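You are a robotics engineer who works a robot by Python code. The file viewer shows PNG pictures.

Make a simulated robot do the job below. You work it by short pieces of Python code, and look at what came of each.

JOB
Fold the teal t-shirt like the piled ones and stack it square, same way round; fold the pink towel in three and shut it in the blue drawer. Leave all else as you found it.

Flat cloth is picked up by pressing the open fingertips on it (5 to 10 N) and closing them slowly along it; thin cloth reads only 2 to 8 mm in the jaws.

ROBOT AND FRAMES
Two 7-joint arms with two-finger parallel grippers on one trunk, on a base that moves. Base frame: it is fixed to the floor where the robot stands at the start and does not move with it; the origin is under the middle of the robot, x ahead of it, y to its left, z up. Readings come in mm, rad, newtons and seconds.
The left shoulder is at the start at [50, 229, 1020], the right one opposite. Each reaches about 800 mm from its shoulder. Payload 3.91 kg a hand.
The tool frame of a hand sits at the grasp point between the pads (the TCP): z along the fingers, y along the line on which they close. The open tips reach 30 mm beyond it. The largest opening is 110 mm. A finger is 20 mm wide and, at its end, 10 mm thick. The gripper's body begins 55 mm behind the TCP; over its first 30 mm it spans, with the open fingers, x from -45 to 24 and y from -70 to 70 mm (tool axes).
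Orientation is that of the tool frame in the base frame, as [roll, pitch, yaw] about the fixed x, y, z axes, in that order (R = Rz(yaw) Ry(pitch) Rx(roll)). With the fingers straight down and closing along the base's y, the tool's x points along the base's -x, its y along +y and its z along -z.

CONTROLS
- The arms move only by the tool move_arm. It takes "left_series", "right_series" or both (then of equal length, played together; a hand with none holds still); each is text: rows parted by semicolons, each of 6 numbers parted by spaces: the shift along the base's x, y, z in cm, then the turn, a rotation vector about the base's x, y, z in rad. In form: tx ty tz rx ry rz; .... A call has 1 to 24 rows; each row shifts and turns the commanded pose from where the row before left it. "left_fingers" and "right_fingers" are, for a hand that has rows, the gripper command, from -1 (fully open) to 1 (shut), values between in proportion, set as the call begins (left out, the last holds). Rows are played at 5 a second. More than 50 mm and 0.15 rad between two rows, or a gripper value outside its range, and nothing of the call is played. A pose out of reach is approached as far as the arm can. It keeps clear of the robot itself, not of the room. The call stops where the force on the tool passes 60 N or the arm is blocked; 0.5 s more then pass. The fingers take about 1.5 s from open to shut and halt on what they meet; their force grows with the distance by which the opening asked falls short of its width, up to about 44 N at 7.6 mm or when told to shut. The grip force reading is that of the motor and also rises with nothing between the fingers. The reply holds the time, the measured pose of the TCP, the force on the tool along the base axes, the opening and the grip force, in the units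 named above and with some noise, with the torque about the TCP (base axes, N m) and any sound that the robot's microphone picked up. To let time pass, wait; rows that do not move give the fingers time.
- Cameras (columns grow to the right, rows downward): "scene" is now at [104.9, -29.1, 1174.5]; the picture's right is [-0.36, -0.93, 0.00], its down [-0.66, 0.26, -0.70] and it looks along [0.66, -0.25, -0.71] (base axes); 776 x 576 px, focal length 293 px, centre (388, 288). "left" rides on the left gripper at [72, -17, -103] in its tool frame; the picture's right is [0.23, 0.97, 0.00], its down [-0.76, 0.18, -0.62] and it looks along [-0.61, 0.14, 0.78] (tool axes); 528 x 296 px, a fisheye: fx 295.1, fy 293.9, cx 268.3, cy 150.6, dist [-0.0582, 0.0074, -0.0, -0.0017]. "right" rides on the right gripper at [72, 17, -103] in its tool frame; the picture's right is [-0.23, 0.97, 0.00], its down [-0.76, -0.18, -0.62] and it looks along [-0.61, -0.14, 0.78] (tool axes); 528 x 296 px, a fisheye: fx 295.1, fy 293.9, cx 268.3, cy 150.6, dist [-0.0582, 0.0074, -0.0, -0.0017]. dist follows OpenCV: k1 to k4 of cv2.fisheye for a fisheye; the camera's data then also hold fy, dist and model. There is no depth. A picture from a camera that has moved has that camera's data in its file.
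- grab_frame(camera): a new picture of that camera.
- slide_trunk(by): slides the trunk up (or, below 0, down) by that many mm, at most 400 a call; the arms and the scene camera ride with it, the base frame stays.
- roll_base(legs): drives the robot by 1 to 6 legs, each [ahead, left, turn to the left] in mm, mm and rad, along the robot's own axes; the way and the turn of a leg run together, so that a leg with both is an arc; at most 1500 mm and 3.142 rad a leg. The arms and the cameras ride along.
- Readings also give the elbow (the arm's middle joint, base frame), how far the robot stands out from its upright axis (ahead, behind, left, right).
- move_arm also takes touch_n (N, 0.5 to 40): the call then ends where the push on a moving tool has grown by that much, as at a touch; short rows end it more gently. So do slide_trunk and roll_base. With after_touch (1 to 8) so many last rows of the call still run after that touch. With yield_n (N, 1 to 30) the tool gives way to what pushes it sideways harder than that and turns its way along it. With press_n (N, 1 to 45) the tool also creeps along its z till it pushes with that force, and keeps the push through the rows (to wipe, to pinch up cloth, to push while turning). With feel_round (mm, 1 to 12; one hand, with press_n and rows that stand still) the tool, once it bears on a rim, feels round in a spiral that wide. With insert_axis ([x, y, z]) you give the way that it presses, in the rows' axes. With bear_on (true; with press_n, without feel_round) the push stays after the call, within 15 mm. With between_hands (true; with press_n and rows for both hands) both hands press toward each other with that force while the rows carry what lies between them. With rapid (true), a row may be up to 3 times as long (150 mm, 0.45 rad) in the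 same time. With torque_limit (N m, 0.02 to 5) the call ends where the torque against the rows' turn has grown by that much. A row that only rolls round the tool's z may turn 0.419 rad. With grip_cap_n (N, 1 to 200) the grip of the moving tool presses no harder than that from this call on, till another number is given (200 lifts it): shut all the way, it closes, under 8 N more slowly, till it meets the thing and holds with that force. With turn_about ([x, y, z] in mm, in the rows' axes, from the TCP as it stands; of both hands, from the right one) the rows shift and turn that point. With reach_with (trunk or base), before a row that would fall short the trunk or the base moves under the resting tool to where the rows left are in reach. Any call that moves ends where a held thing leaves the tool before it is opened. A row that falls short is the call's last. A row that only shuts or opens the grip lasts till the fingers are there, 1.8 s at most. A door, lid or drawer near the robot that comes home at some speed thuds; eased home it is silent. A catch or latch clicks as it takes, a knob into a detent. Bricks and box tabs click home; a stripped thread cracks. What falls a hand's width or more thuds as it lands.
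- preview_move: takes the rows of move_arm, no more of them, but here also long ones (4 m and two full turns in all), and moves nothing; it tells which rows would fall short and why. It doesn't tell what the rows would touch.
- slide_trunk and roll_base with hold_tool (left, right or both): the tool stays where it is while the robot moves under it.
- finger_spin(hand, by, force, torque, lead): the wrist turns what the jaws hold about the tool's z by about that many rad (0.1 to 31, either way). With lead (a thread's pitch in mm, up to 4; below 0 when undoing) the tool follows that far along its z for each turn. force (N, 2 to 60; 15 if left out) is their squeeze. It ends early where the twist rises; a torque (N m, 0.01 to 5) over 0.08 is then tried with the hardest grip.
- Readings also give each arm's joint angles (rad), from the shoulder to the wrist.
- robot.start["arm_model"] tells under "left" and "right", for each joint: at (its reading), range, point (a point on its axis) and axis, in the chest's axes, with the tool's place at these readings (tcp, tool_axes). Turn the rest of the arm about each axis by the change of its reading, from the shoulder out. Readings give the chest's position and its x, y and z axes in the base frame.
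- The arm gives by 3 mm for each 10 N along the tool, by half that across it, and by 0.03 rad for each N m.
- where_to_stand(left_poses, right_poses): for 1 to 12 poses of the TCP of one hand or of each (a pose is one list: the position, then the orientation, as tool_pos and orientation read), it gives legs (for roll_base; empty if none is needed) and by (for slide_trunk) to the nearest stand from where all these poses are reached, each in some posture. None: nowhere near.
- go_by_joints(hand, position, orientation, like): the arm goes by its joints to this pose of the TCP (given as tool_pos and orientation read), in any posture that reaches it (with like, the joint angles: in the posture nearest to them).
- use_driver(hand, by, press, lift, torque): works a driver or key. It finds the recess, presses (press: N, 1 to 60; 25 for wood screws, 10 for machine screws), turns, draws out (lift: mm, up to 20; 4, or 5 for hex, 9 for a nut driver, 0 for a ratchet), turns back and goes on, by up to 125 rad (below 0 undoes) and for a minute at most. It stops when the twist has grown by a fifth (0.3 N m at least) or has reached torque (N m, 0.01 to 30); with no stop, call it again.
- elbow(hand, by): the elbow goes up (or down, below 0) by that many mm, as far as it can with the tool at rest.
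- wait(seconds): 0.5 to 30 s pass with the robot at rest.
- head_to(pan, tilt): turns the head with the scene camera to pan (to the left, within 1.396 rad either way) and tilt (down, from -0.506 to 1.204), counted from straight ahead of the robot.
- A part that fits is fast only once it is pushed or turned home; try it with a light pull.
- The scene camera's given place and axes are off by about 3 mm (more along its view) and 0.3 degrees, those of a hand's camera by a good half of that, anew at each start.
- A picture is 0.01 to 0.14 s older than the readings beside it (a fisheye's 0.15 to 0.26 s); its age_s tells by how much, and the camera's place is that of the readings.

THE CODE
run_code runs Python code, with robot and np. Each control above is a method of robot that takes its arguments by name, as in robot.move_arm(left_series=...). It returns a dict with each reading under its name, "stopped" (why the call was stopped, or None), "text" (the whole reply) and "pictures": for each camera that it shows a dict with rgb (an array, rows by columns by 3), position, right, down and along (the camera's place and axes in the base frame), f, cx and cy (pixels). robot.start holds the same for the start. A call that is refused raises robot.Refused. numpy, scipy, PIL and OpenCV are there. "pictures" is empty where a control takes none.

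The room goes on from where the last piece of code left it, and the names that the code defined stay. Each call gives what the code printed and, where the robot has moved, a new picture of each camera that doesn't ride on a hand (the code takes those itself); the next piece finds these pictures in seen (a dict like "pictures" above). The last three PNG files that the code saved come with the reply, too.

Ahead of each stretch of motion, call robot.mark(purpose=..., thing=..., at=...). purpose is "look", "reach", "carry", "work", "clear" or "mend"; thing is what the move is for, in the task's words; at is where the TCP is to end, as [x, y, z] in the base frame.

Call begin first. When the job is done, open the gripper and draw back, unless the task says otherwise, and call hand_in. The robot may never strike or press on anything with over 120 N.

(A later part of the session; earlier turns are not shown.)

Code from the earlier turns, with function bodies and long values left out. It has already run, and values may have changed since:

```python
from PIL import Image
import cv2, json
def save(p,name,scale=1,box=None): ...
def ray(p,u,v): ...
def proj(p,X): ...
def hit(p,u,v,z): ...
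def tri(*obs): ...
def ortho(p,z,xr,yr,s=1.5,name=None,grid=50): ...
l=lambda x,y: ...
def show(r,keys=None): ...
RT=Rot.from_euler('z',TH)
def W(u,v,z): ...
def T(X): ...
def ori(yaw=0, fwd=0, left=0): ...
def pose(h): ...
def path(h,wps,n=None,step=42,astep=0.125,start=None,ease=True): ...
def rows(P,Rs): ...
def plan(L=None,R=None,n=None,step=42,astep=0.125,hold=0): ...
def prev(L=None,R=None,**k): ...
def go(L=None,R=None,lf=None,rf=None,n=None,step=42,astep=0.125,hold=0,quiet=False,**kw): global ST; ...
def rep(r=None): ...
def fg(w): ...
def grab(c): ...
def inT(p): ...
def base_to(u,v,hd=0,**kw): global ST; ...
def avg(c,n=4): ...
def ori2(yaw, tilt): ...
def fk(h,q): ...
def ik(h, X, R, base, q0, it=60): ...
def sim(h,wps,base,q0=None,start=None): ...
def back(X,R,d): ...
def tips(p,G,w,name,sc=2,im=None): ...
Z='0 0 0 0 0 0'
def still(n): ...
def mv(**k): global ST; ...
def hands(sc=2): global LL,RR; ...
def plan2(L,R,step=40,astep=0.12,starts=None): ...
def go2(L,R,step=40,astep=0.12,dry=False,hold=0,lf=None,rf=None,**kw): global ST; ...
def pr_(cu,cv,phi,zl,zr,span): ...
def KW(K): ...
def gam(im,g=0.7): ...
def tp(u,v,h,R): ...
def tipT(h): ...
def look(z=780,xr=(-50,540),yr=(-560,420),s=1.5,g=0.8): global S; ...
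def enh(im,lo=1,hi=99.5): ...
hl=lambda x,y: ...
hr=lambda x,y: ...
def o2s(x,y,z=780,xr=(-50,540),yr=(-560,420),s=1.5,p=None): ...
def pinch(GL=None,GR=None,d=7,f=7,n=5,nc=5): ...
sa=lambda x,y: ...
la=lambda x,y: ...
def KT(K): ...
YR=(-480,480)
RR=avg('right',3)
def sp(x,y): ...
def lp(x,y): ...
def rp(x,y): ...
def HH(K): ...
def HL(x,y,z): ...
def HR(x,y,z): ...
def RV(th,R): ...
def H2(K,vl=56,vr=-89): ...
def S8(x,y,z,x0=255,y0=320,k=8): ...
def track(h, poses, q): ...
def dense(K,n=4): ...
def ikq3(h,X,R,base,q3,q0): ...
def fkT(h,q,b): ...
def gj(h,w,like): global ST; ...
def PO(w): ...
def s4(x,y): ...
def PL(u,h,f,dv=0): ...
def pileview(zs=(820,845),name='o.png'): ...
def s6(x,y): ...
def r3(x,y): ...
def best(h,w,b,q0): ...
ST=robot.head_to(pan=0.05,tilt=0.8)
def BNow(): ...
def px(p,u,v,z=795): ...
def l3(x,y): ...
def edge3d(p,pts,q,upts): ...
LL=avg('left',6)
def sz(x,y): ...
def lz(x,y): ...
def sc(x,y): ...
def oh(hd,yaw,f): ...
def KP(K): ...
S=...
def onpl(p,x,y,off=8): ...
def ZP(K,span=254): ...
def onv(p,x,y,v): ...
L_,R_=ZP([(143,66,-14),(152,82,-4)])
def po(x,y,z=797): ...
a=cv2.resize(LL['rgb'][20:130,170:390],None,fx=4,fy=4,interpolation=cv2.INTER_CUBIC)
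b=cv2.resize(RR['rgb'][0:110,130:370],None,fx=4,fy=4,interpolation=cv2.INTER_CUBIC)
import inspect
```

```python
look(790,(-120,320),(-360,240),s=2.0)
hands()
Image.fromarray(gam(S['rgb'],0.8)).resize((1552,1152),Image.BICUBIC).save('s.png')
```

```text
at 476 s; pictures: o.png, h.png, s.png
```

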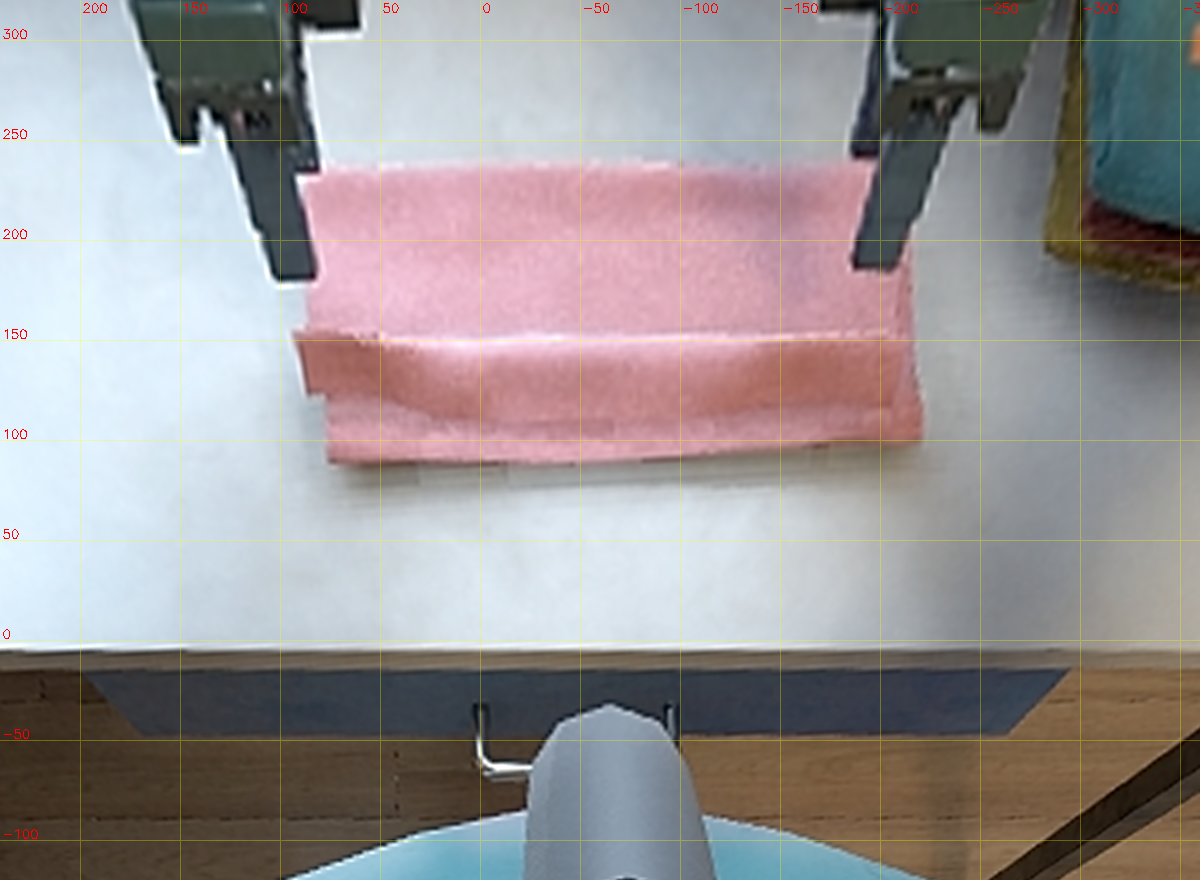

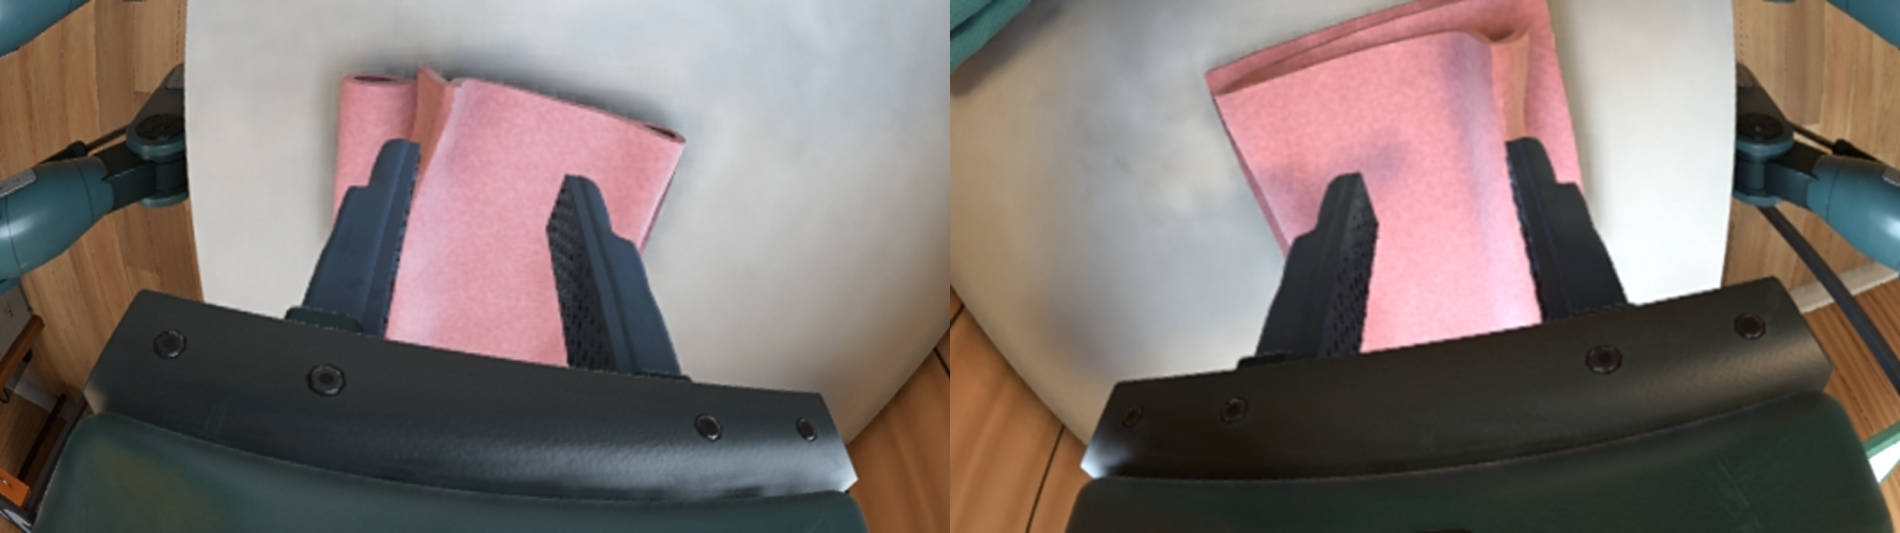

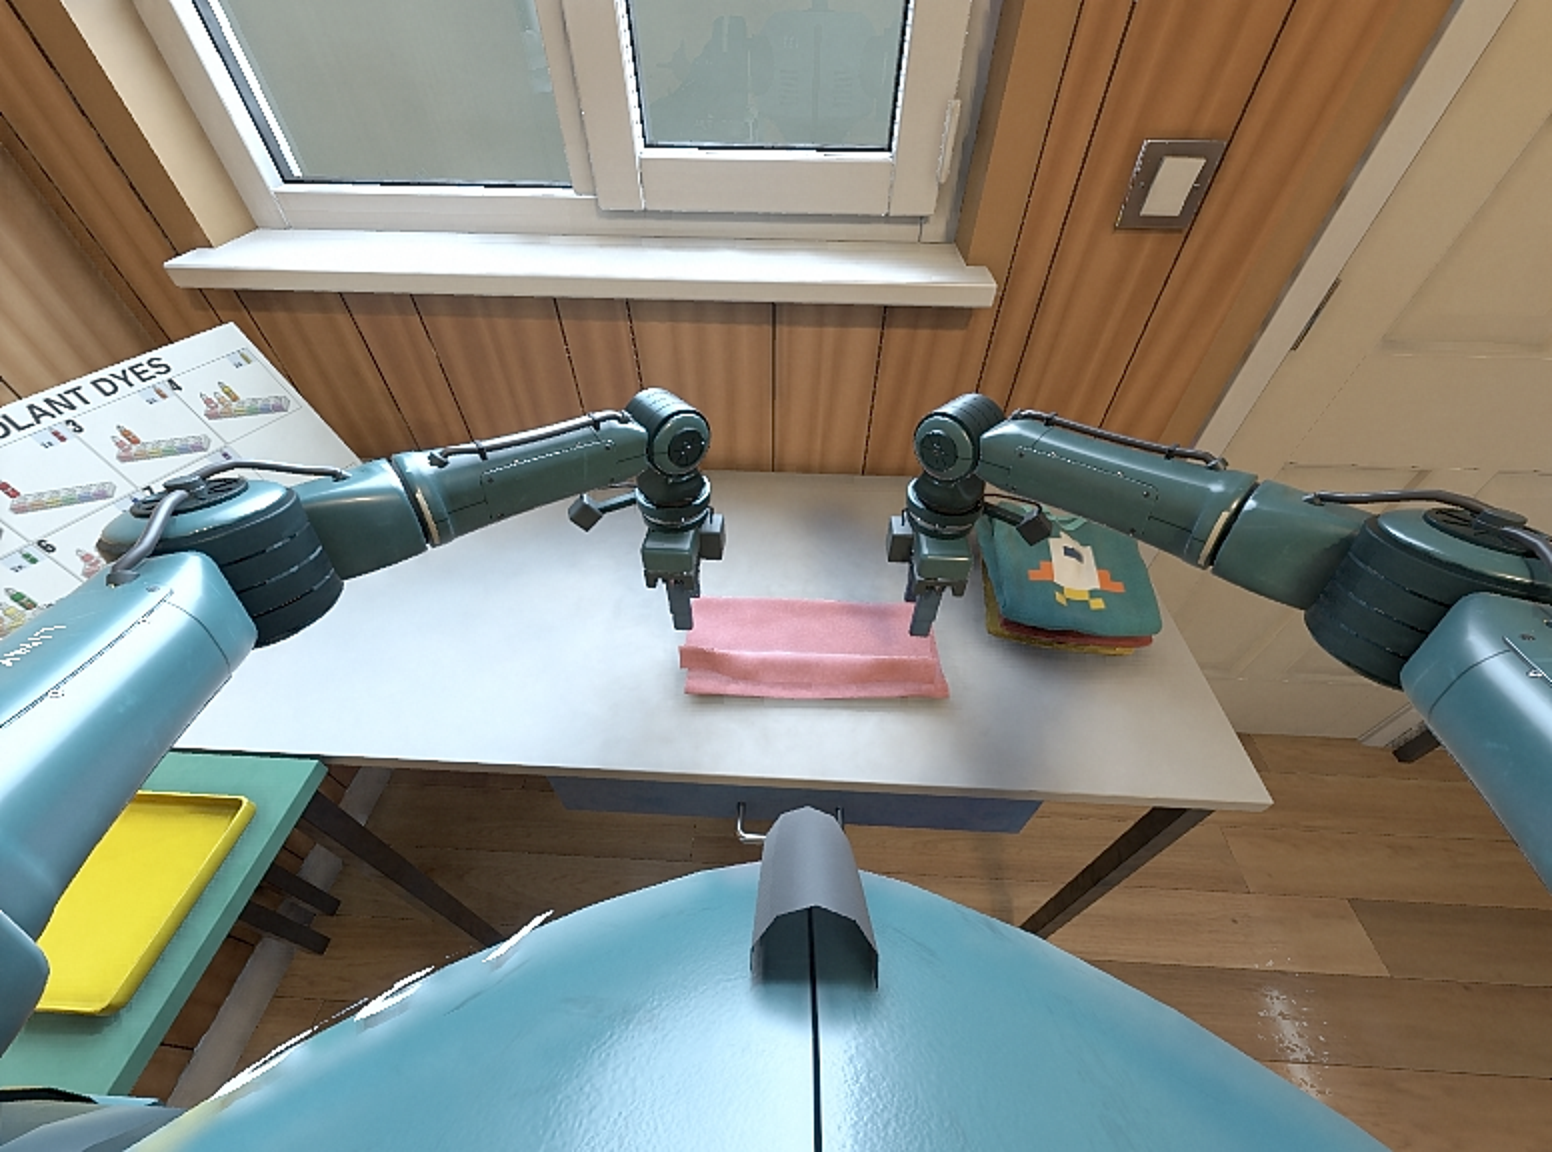

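```python
a=cv2.resize(gam(LL['rgb'],0.9)[20:120,170:400],None,fx=6,fy=6,interpolation=cv2.INTER_CUBIC)
b=cv2.resize(gam(RR['rgb'],0.9)[0:110,130:360],None,fx=6,fy=6,interpolation=cv2.INTER_CUBIC)
Image.fromarray(np.vstack([a,b])).save('z.png')
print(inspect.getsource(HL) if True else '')
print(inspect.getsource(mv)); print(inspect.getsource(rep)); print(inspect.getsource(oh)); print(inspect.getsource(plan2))
```

```text
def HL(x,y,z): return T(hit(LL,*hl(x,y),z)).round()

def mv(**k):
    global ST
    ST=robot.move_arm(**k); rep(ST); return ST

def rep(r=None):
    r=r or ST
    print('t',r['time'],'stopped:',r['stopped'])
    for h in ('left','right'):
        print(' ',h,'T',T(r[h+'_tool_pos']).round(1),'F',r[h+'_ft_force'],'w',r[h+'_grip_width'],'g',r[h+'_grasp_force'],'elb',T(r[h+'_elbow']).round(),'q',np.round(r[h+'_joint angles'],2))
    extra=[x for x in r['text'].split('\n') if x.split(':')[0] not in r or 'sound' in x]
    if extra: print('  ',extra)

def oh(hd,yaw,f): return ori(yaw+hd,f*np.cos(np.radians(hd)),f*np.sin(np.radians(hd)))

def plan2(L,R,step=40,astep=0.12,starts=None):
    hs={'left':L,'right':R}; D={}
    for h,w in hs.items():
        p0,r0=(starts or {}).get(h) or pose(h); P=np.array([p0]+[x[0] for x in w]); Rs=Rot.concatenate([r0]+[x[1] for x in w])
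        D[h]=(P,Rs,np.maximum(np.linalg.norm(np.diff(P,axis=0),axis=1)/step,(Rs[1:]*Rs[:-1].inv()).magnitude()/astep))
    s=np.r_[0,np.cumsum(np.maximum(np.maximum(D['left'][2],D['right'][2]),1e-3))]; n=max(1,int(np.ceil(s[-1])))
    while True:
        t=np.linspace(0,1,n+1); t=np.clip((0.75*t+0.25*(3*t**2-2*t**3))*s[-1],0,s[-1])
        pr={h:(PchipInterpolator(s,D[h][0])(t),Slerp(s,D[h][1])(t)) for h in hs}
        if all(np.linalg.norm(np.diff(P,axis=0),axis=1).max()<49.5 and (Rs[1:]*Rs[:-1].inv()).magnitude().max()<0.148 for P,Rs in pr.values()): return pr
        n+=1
at 476 s; pictures: z.png
```

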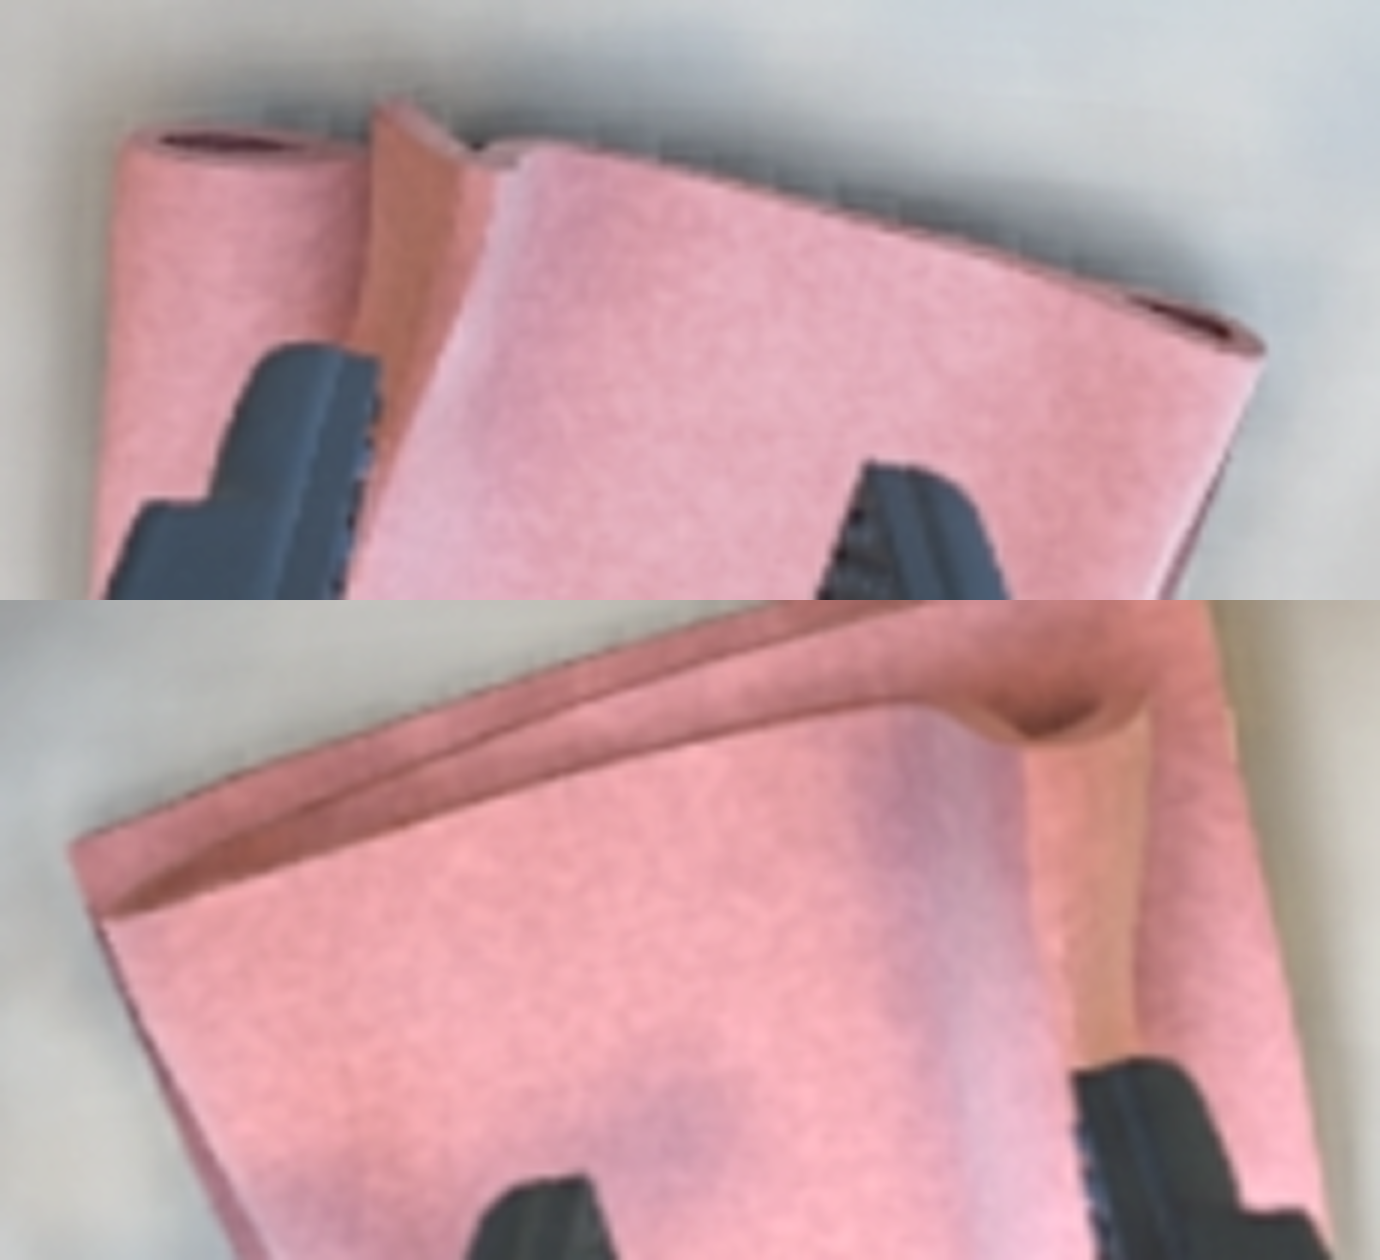

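```python
GL=tp(141,40,24,ori(-90,0)); GR=tp(141,-168,24,ori(90,0))
robot.mark(purpose='work',thing='pink towel: smooth the top layer',at=list(GL[0]))
go([tp(143,43,48,ori(-90,0)),GL],[tp(143,-169,48,ori(90,0)),GR],step=22)
mv(left_series=still(7),right_series=still(7),press_n=3.5)
print(tipT('left'),tipT('right'))
hands(); look(790,(-120,320),(-360,240),s=2.0)
```

```text
t 477.4 stopped: None
  left T [141.2  40.1 831.6] F [-0.3, 0.1, 0.6] w 39.6 g 0.0 elb [ -51.  260. 1091.] q [ 1.2   0.33 -1.56  1.22  1.28 -1.36 -0.66]
  right T [ 141.5 -168.3  831.9] F [-0.3, -0.5, -0.1] w 40.6 g 0.1 elb [ -52. -382. 1101.] q [ 1.23  0.4  -1.6   1.26  1.31 -1.32 -0.67]
t 479.0 stopped: None
  left T [141.5  40.3 824.4] F [-0.1, 0.0, 1.0] w 39.6 g 0.1 elb [ -52.  258. 1088.] q [ 1.19  0.32 -1.56  1.2   1.27 -1.35 -0.66]
  right T [ 140.6 -167.3  822. ] F [-0.2, -0.7, -0.1] w 40.6 g 0.1 elb [ -54. -381. 1096.] q [ 1.22  0.39 -1.61  1.25  1.3  -1.31 -0.68]
[141.40576494  40.30420217  16.40018715] [ 140.63490118 -167.41383429   14.00036491]
at 479 s; pictures: scene, h.png, o.png
```

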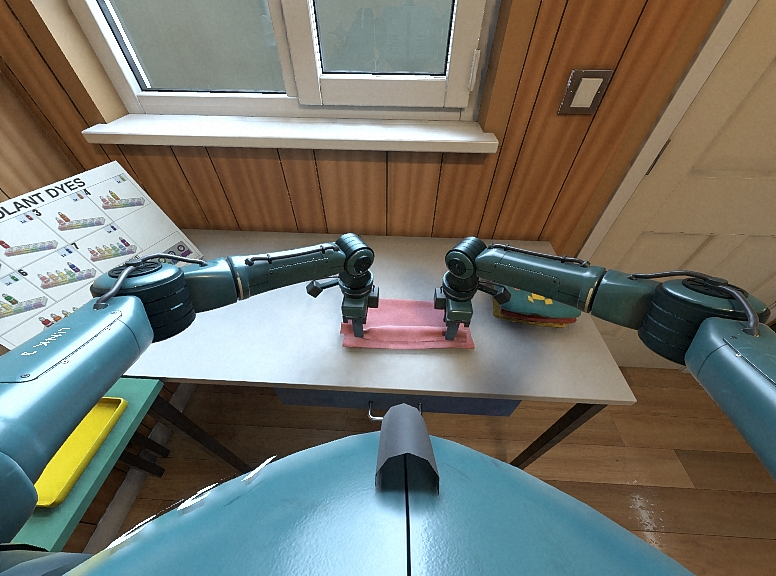

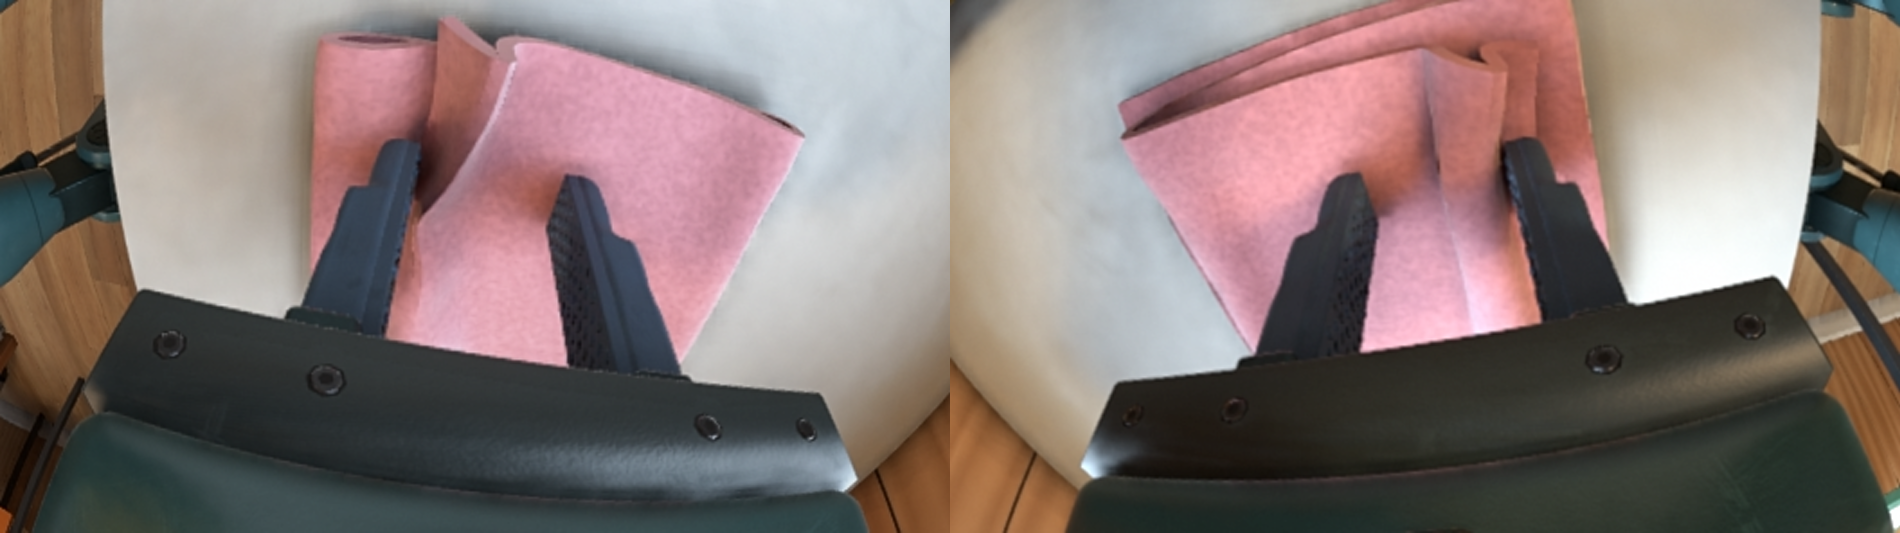

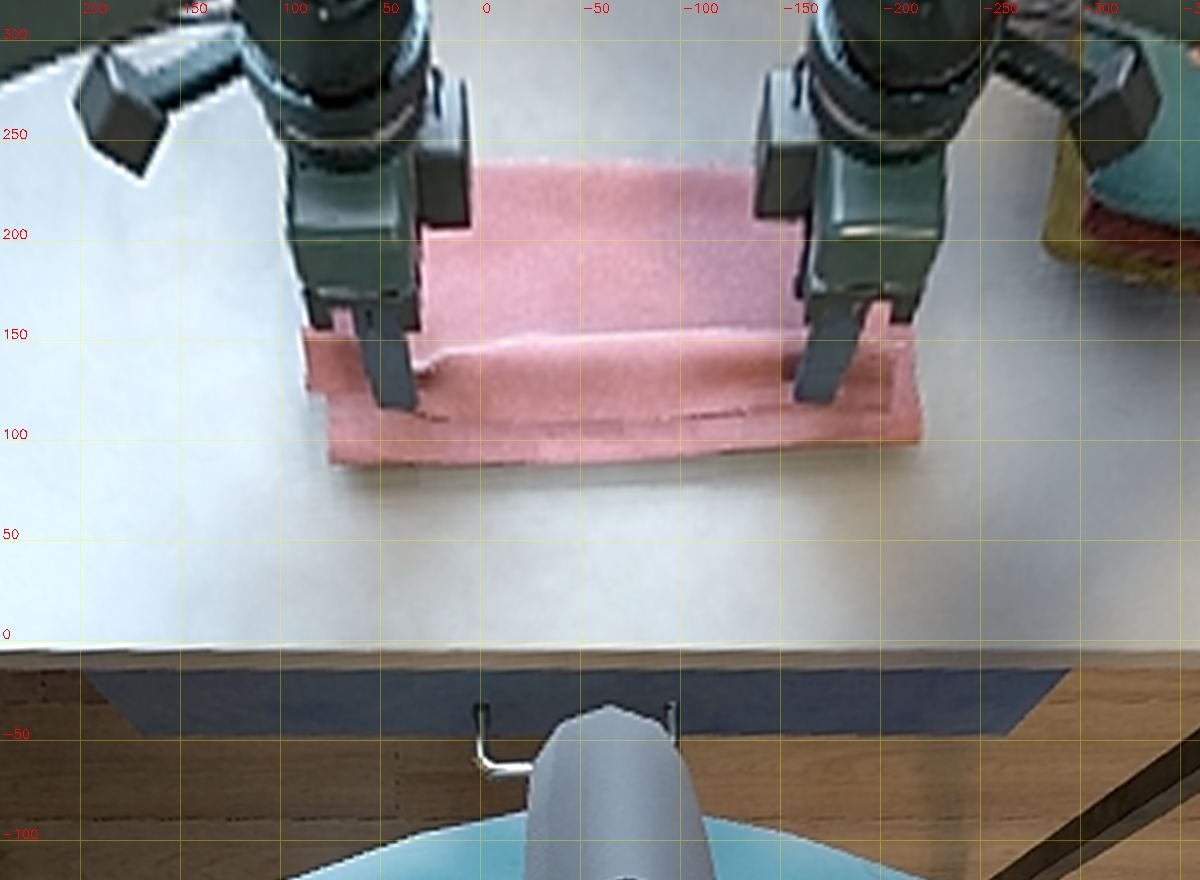

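```python
mv(left_series=still(4),right_series=still(4),press_n=3.0)
print(tipT('left'),tipT('right'))
d=RT.apply([-0.4,0,0]); row='%.3f %.3f 0 0 0 0'%(d[0],d[1])
mv(left_series='; '.join([row]*3+[Z]),right_series='; '.join([row]*3+[Z]),left_fingers=fg(66),right_fingers=fg(66),press_n=2.5)
print(tipT('left'),tipT('right'))
hands(); look(790,(-120,320),(-360,240),s=2.0)
```

```text
t 480.0 stopped: None
  left T [141.5  40.4 822.8] F [0.1, 0.2, 1.4] w 39.6 g 0.0 elb [ -53.  258. 1087.] q [ 1.19  0.32 -1.56  1.2   1.27 -1.34 -0.67]
  right T [ 141.  -167.4  818.2] F [-0.1, -0.5, 2.0] w 40.6 g 0.0 elb [ -54. -379. 1094.] q [ 1.21  0.39 -1.61  1.24  1.3  -1.3  -0.68]
[141.45228997  40.40343747  14.80003678] [ 141.06043735 -167.56660659   10.20036759]
t 481.2 stopped: None
  left T [129.6  40.3 821.1] F [0.5, -0.2, 1.4] w 65.7 g 0.4 elb [ -56.  265. 1085.] q [ 1.18  0.35 -1.56  1.26  1.25 -1.34 -0.63]
  right T [ 129.  -167.8  817.7] F [0.2, -0.4, 0.8] w 63.7 g 0.2 elb [ -58. -388. 1093.] q [ 1.2   0.42 -1.61  1.31  1.28 -1.3  -0.64]
[129.58106076  40.34079358  13.10003678] [ 129.17009565 -167.94945655    9.70081602]
at 481 s; pictures: scene, h.png, o.png
```

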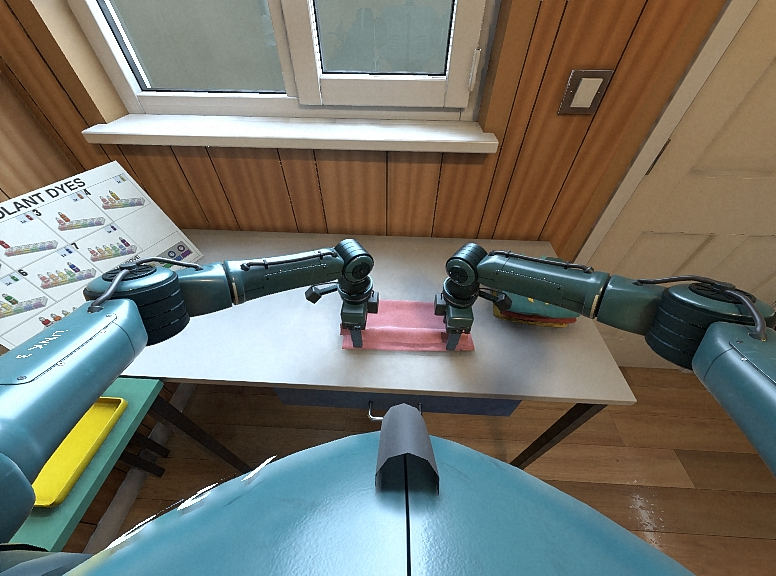

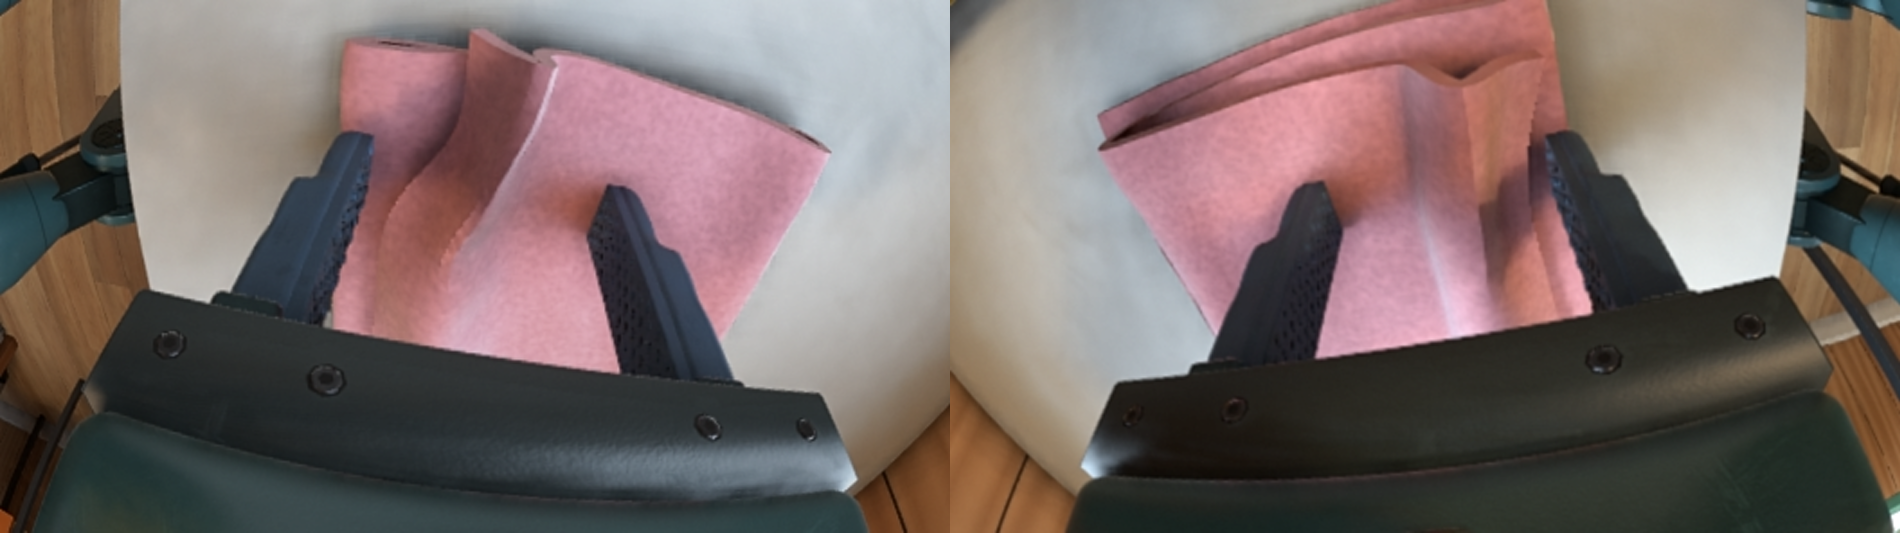

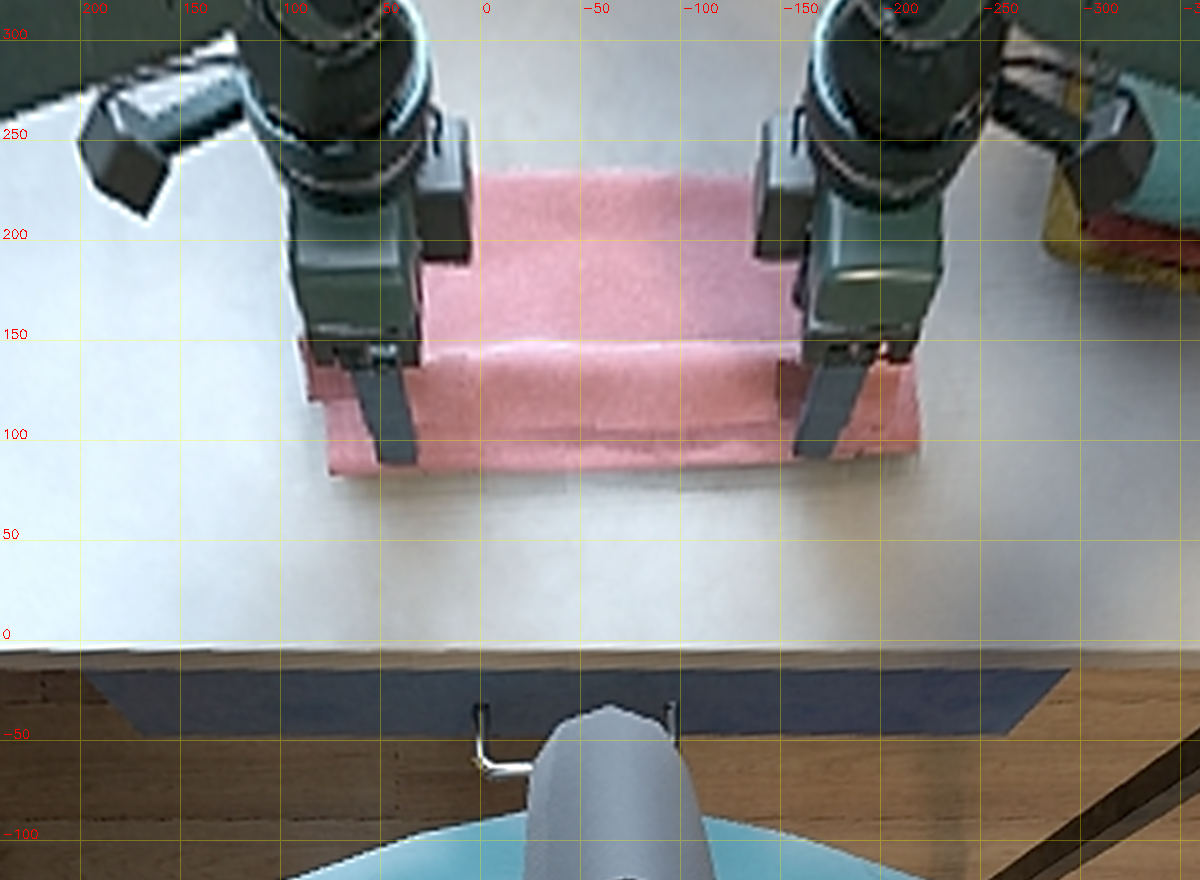

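```python
robot.mark(purpose='work',thing='pink towel: slide it to the table edge',at=list(W(8,52,820)))
def slide_rows(du,dv,n=9):
    t=np.linspace(0,1,n+1); s=0.6*t+0.4*(3*t**2-2*t**3); out=[]
    for k in np.diff(s):
        d=RT.apply([du*k/10,dv*k/10,0]); out.append('%.3f %.3f 0 0 0 0'%(d[0],d[1]))
    return out
mv(left_series='; '.join([Z]*2+slide_rows(-121,12)),right_series='; '.join([Z]*2+slide_rows(-126,12)),press_n=4)
print(tipT('left'),tipT('right'))
hands(); look(790,(-120,320),(-360,240),s=2.0)
```

```text
t 484.1 stopped: None
  left T [  8.5  53.  818.2] F [1.0, -0.8, 4.2] w 65.7 g 0.6 elb [ -91.  329. 1073.] q [ 1.09  0.57 -1.61  1.81  1.1  -1.38 -0.29]
  right T [   4.  -155.7  815.6] F [1.2, -0.7, 4.2] w 64.4 g 1.0 elb [ -86. -433. 1079.] q [ 1.12  0.58 -1.66  1.83  1.1  -1.35 -0.25]
[ 8.57600714 53.02215018 10.20018715] [   4.29630876 -155.72795483    7.60168494]
at 484 s; pictures: scene, h.png, o.png
```

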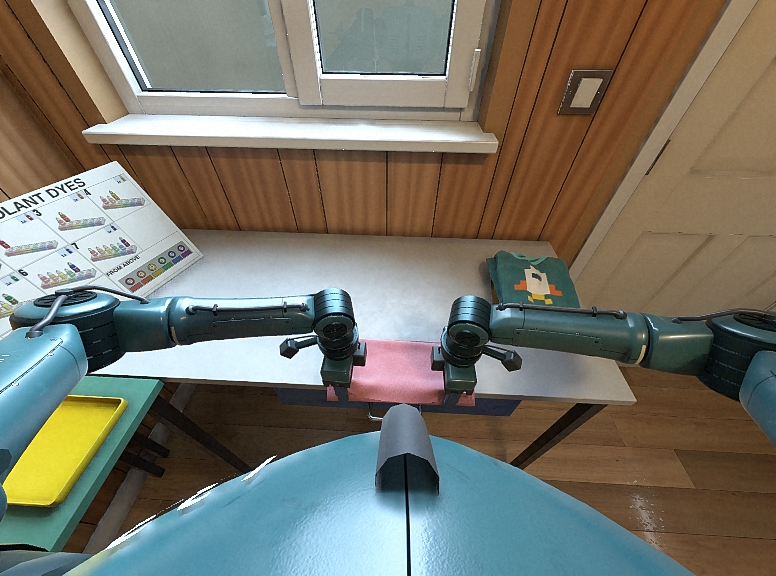

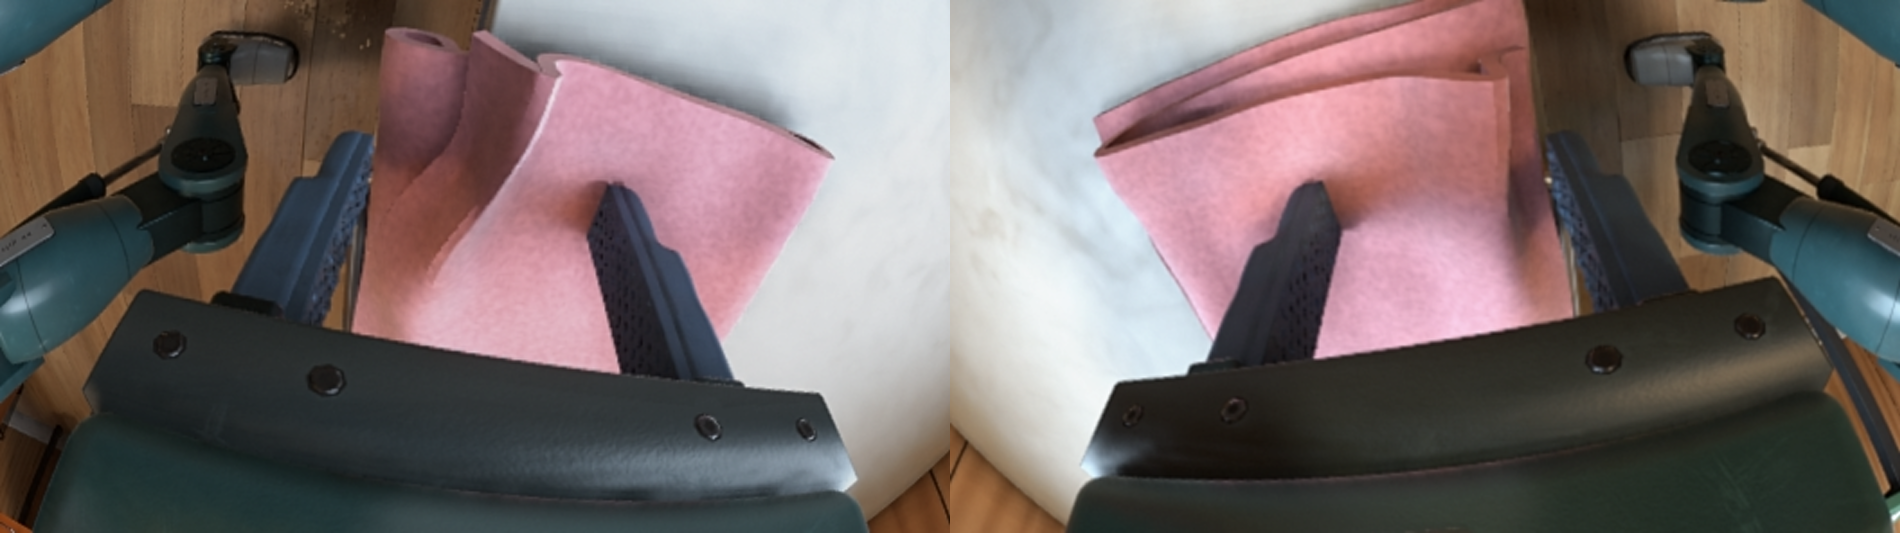

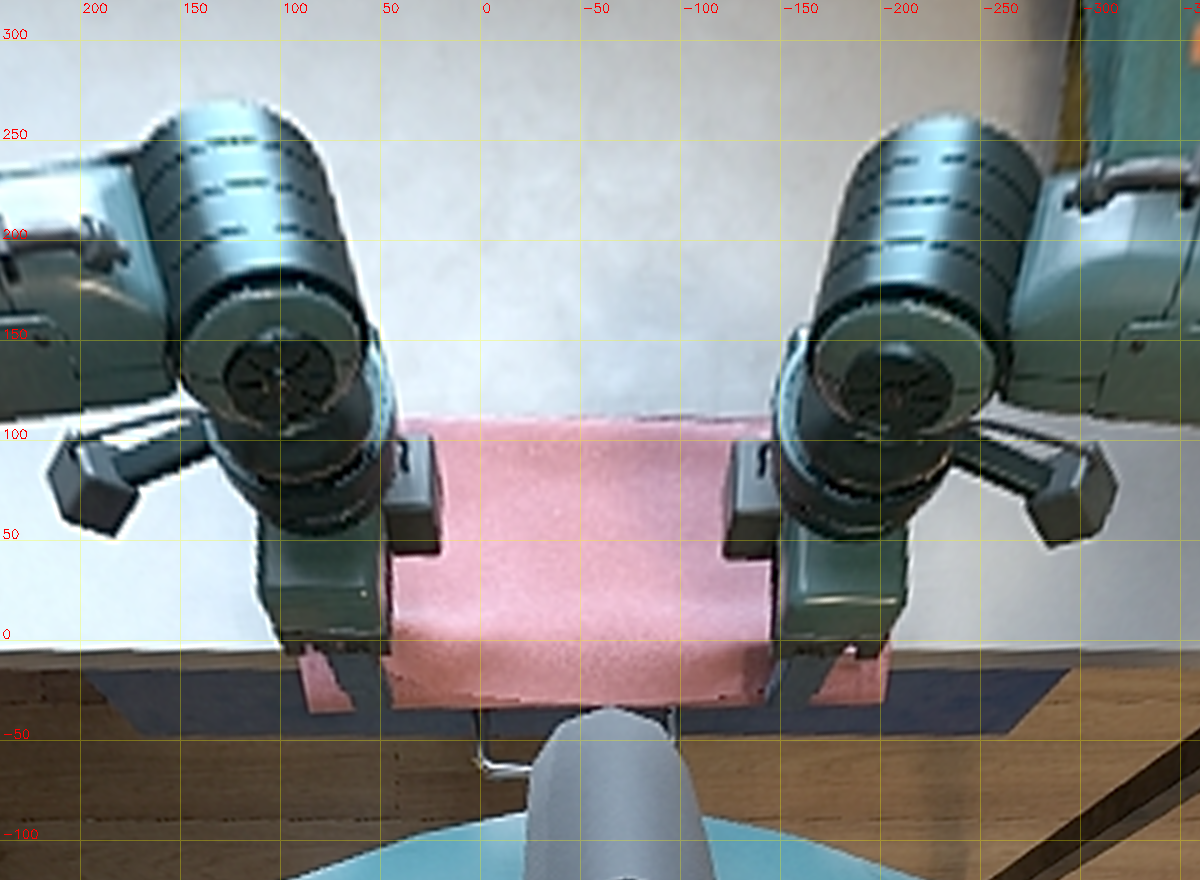

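```python
a=cv2.resize(gam(LL['rgb'],0.8)[0:190,180:400],None,fx=4,fy=4,interpolation=cv2.INTER_CUBIC)
b=cv2.resize(gam(RR['rgb'],0.8)[0:190,170:390],None,fx=4,fy=4,interpolation=cv2.INTER_CUBIC)
c=cv2.resize(gam(S['rgb'],0.8)[330:430,290:510],None,fx=8,fy=8,interpolation=cv2.INTER_CUBIC)
Image.fromarray(np.vstack([np.hstack([a,b]),c])).save('z.png')
print(T(S['position']))
```

```text
[-270.7515818   -47.38080784 1353.        ]
at 484 s; pictures: z.png
```

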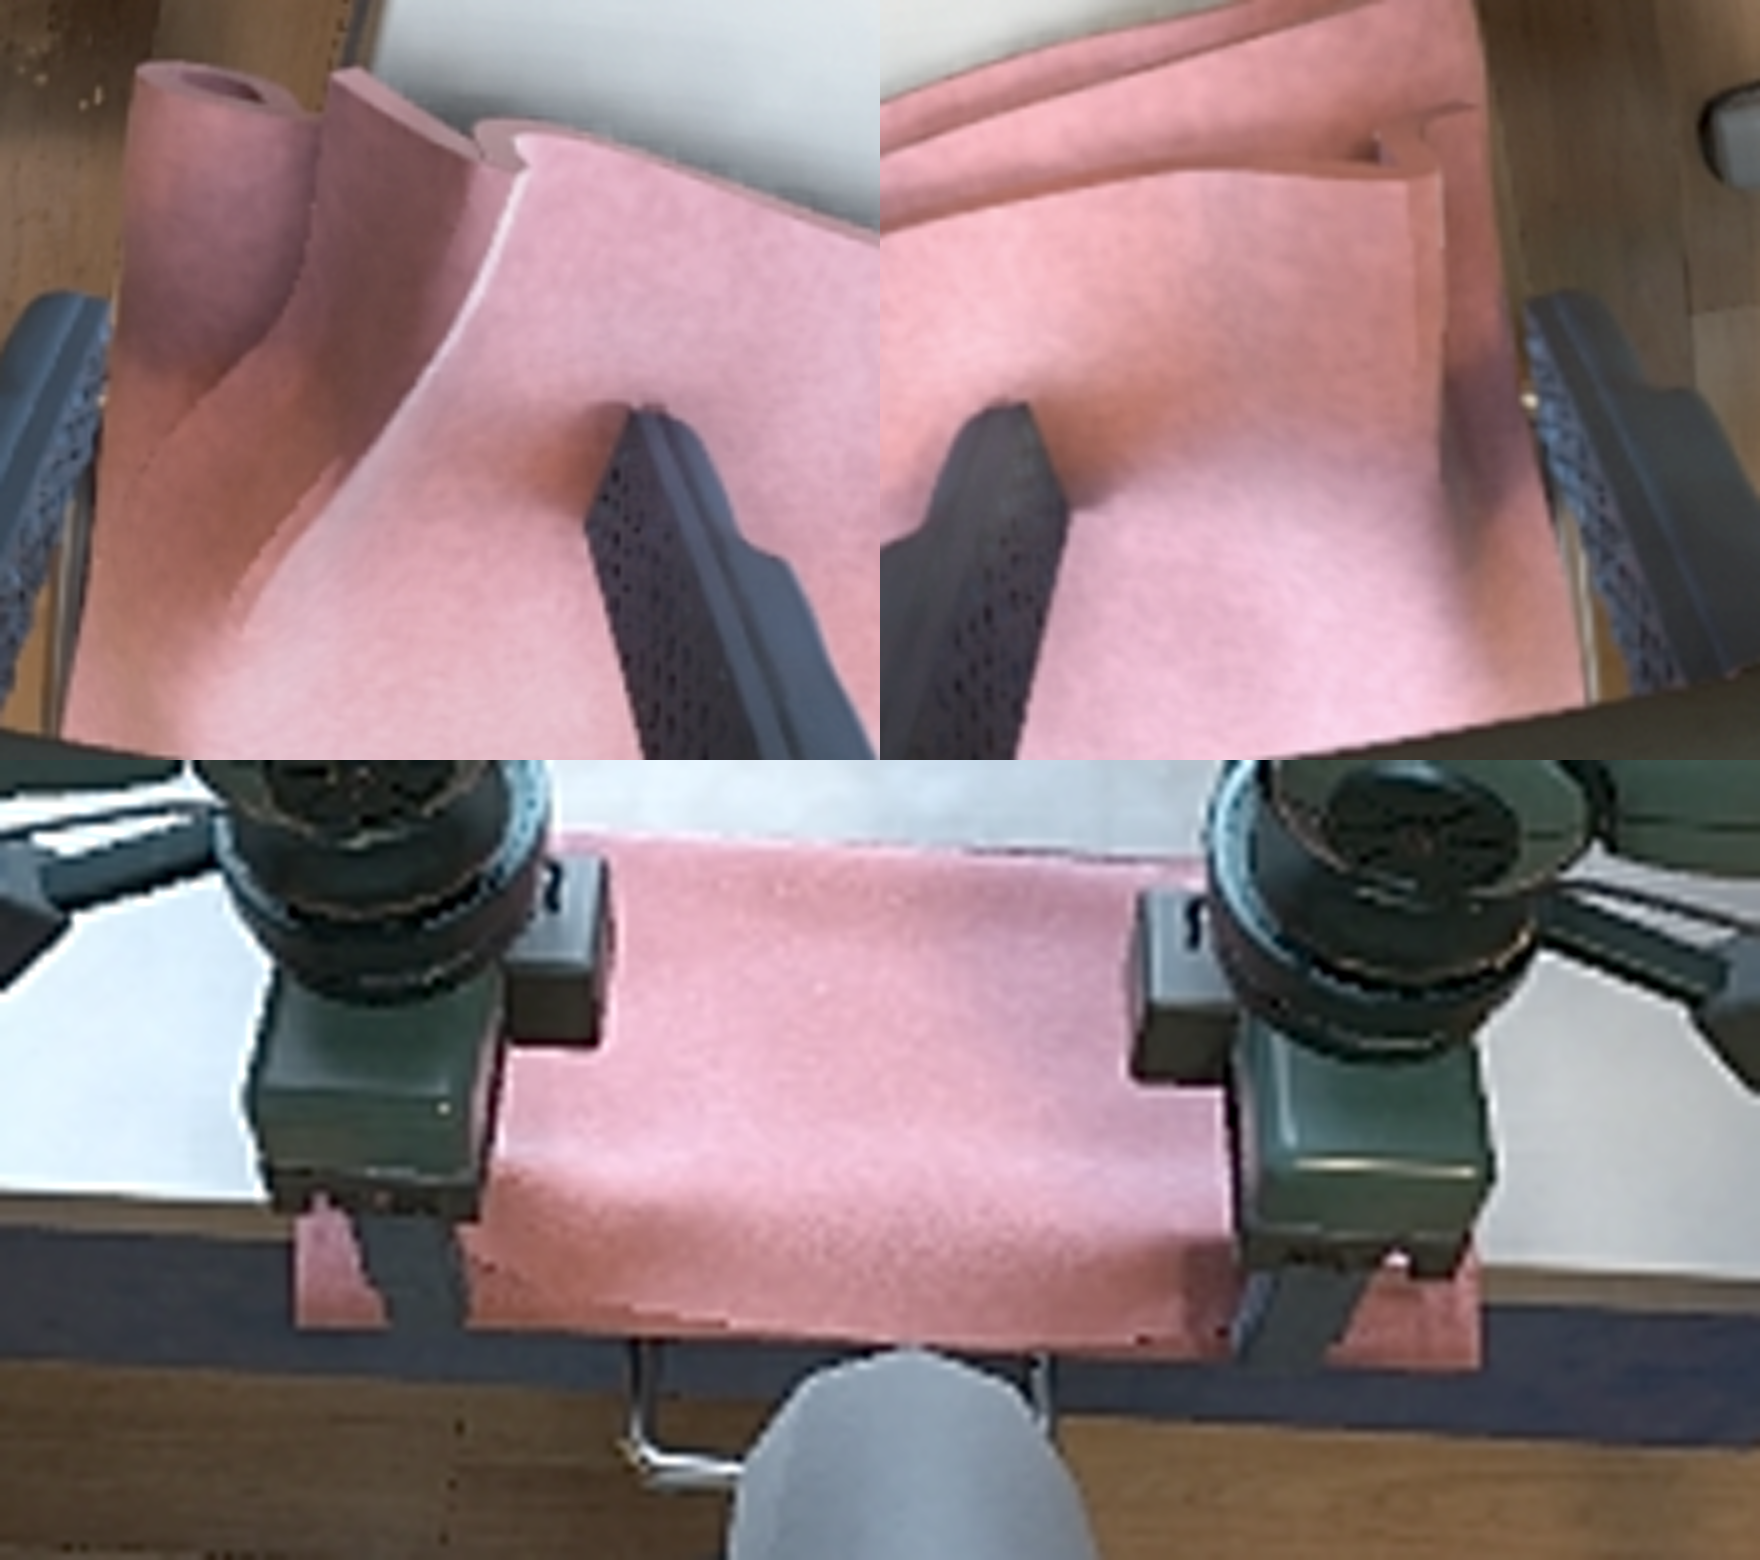

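```python
X,e=tri((LL,214.5,17),(S,326.7,400.5)); print(T(X).round(1),e)
X,e=tri((LL,217,15.5),(S,326.7,400.5)); print(T(X).round(1),e)
for z in (790,780,770,760,750):
    print(z,'S L',T(hit(S,326.7,400.5,z)).round(),'S R',T(hit(S,474.6,405.5,z)).round(),'| L',T(hit(LL,214,18,z)).round(),T(hit(LL,196,180,z)).round(),'| R',T(hit(RR,318,2,z)).round(),T(hit(RR,346,170,z)).round())
print(T(LL['position']),T(RR['position']))
print(ST['stands out'])
```

```text
[-28.2  89.  771.3] [0.6, 0.6]
[-27.3  89.5 769.2] [0.5, 0.5]
790 S L [-36.  85. 790.] S R [ -31. -202.  790.] | L [-26.  93. 790.] [-24. -11. 790.] | R [ -29. -204.  790.] [ -32. -104.  790.]
780 S L [-32.  87. 780.] S R [ -27. -204.  780.] | L [-27.  90. 780.] [-25. -21. 780.] | R [ -30. -203.  780.] [-33. -94. 780.]
770 S L [-28.  90. 770.] S R [ -22. -207.  770.] | L [-28.  88. 770.] [-26. -31. 770.] | R [ -31. -201.  770.] [-35. -85. 770.]
760 S L [-24.  92. 760.] S R [ -18. -210.  760.] | L [-30.  85. 760.] [-28. -42. 760.] | R [ -33. -199.  760.] [-36. -75. 760.]
750 S L [-20.  94. 750.] S R [ -14. -213.  750.] | L [-31.  83. 750.] [-29. -52. 750.] | R [ -34. -197.  750.] [-38. -65. 750.]
[ -8.35247588 125.47033971 921.6       ] [ -13.784023   -228.39023777  918.4       ]
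[440.0, 300.0, 440.0, 440.0]
at 484 s; pictures: none, as the robot has not moved
```

```python
def line_uz(p,x,y):
    o,d=ray(p,x,y); o2=T(o); d2=T(o+d*100)-o2; return o2,d2/100
def inter(a,b):
    (o1,d1),(o2,d2)=a,b
    t=np.linalg.solve(np.c_[d1[[0,2]],-d2[[0,2]]],(o2-o1)[[0,2]]); return (o1+d1*t[0]).round(1),(o2+d2*t[1]).round(1)
print(inter(line_uz(S,377.5,418.8),line_uz(LL,193.2,178)))
print(inter(line_uz(S,377.5,418.8),line_uz(RR,170+(1590-880)/4,600/4)))
for z in (715,710,705,700): print(z,T(hit(S,290+628/8,330+(1462-760)/8,z)).round(),T(hit(S,290+1042/8,330+(1400-760)/8,z)).round())
for h in ('left','right'): print([ (np.round(j['range'],2)) for j in robot.start['arm_model'][h]['joints']] if 'joints' in robot.start['arm_model'][h] else robot.start['arm_model'][h].keys())
```

```text
(array([-36.6, -12.4, 710.1]), array([-36.6, -91. , 710.1]))
(array([-43.3, -13.4, 728.3]), array([-43.3, -67.2, 728.3]))
715 [-37.   7. 715.] [ -15. -103.  715.]
710 [-35.   7. 710.] [ -13. -104.  710.]
705 [-34.   7. 705.] [ -11. -104.  705.]
700 [-32.   8. 700.] [  -9. -105.  700.]
dict_keys(['at', 'range', 'point', 'axis', 'slides', 'tcp', 'tool_axes'])
dict_keys(['at', 'range', 'point', 'axis', 'slides', 'tcp', 'tool_axes'])
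at 484 s; pictures: none, as the robot has not moved
```

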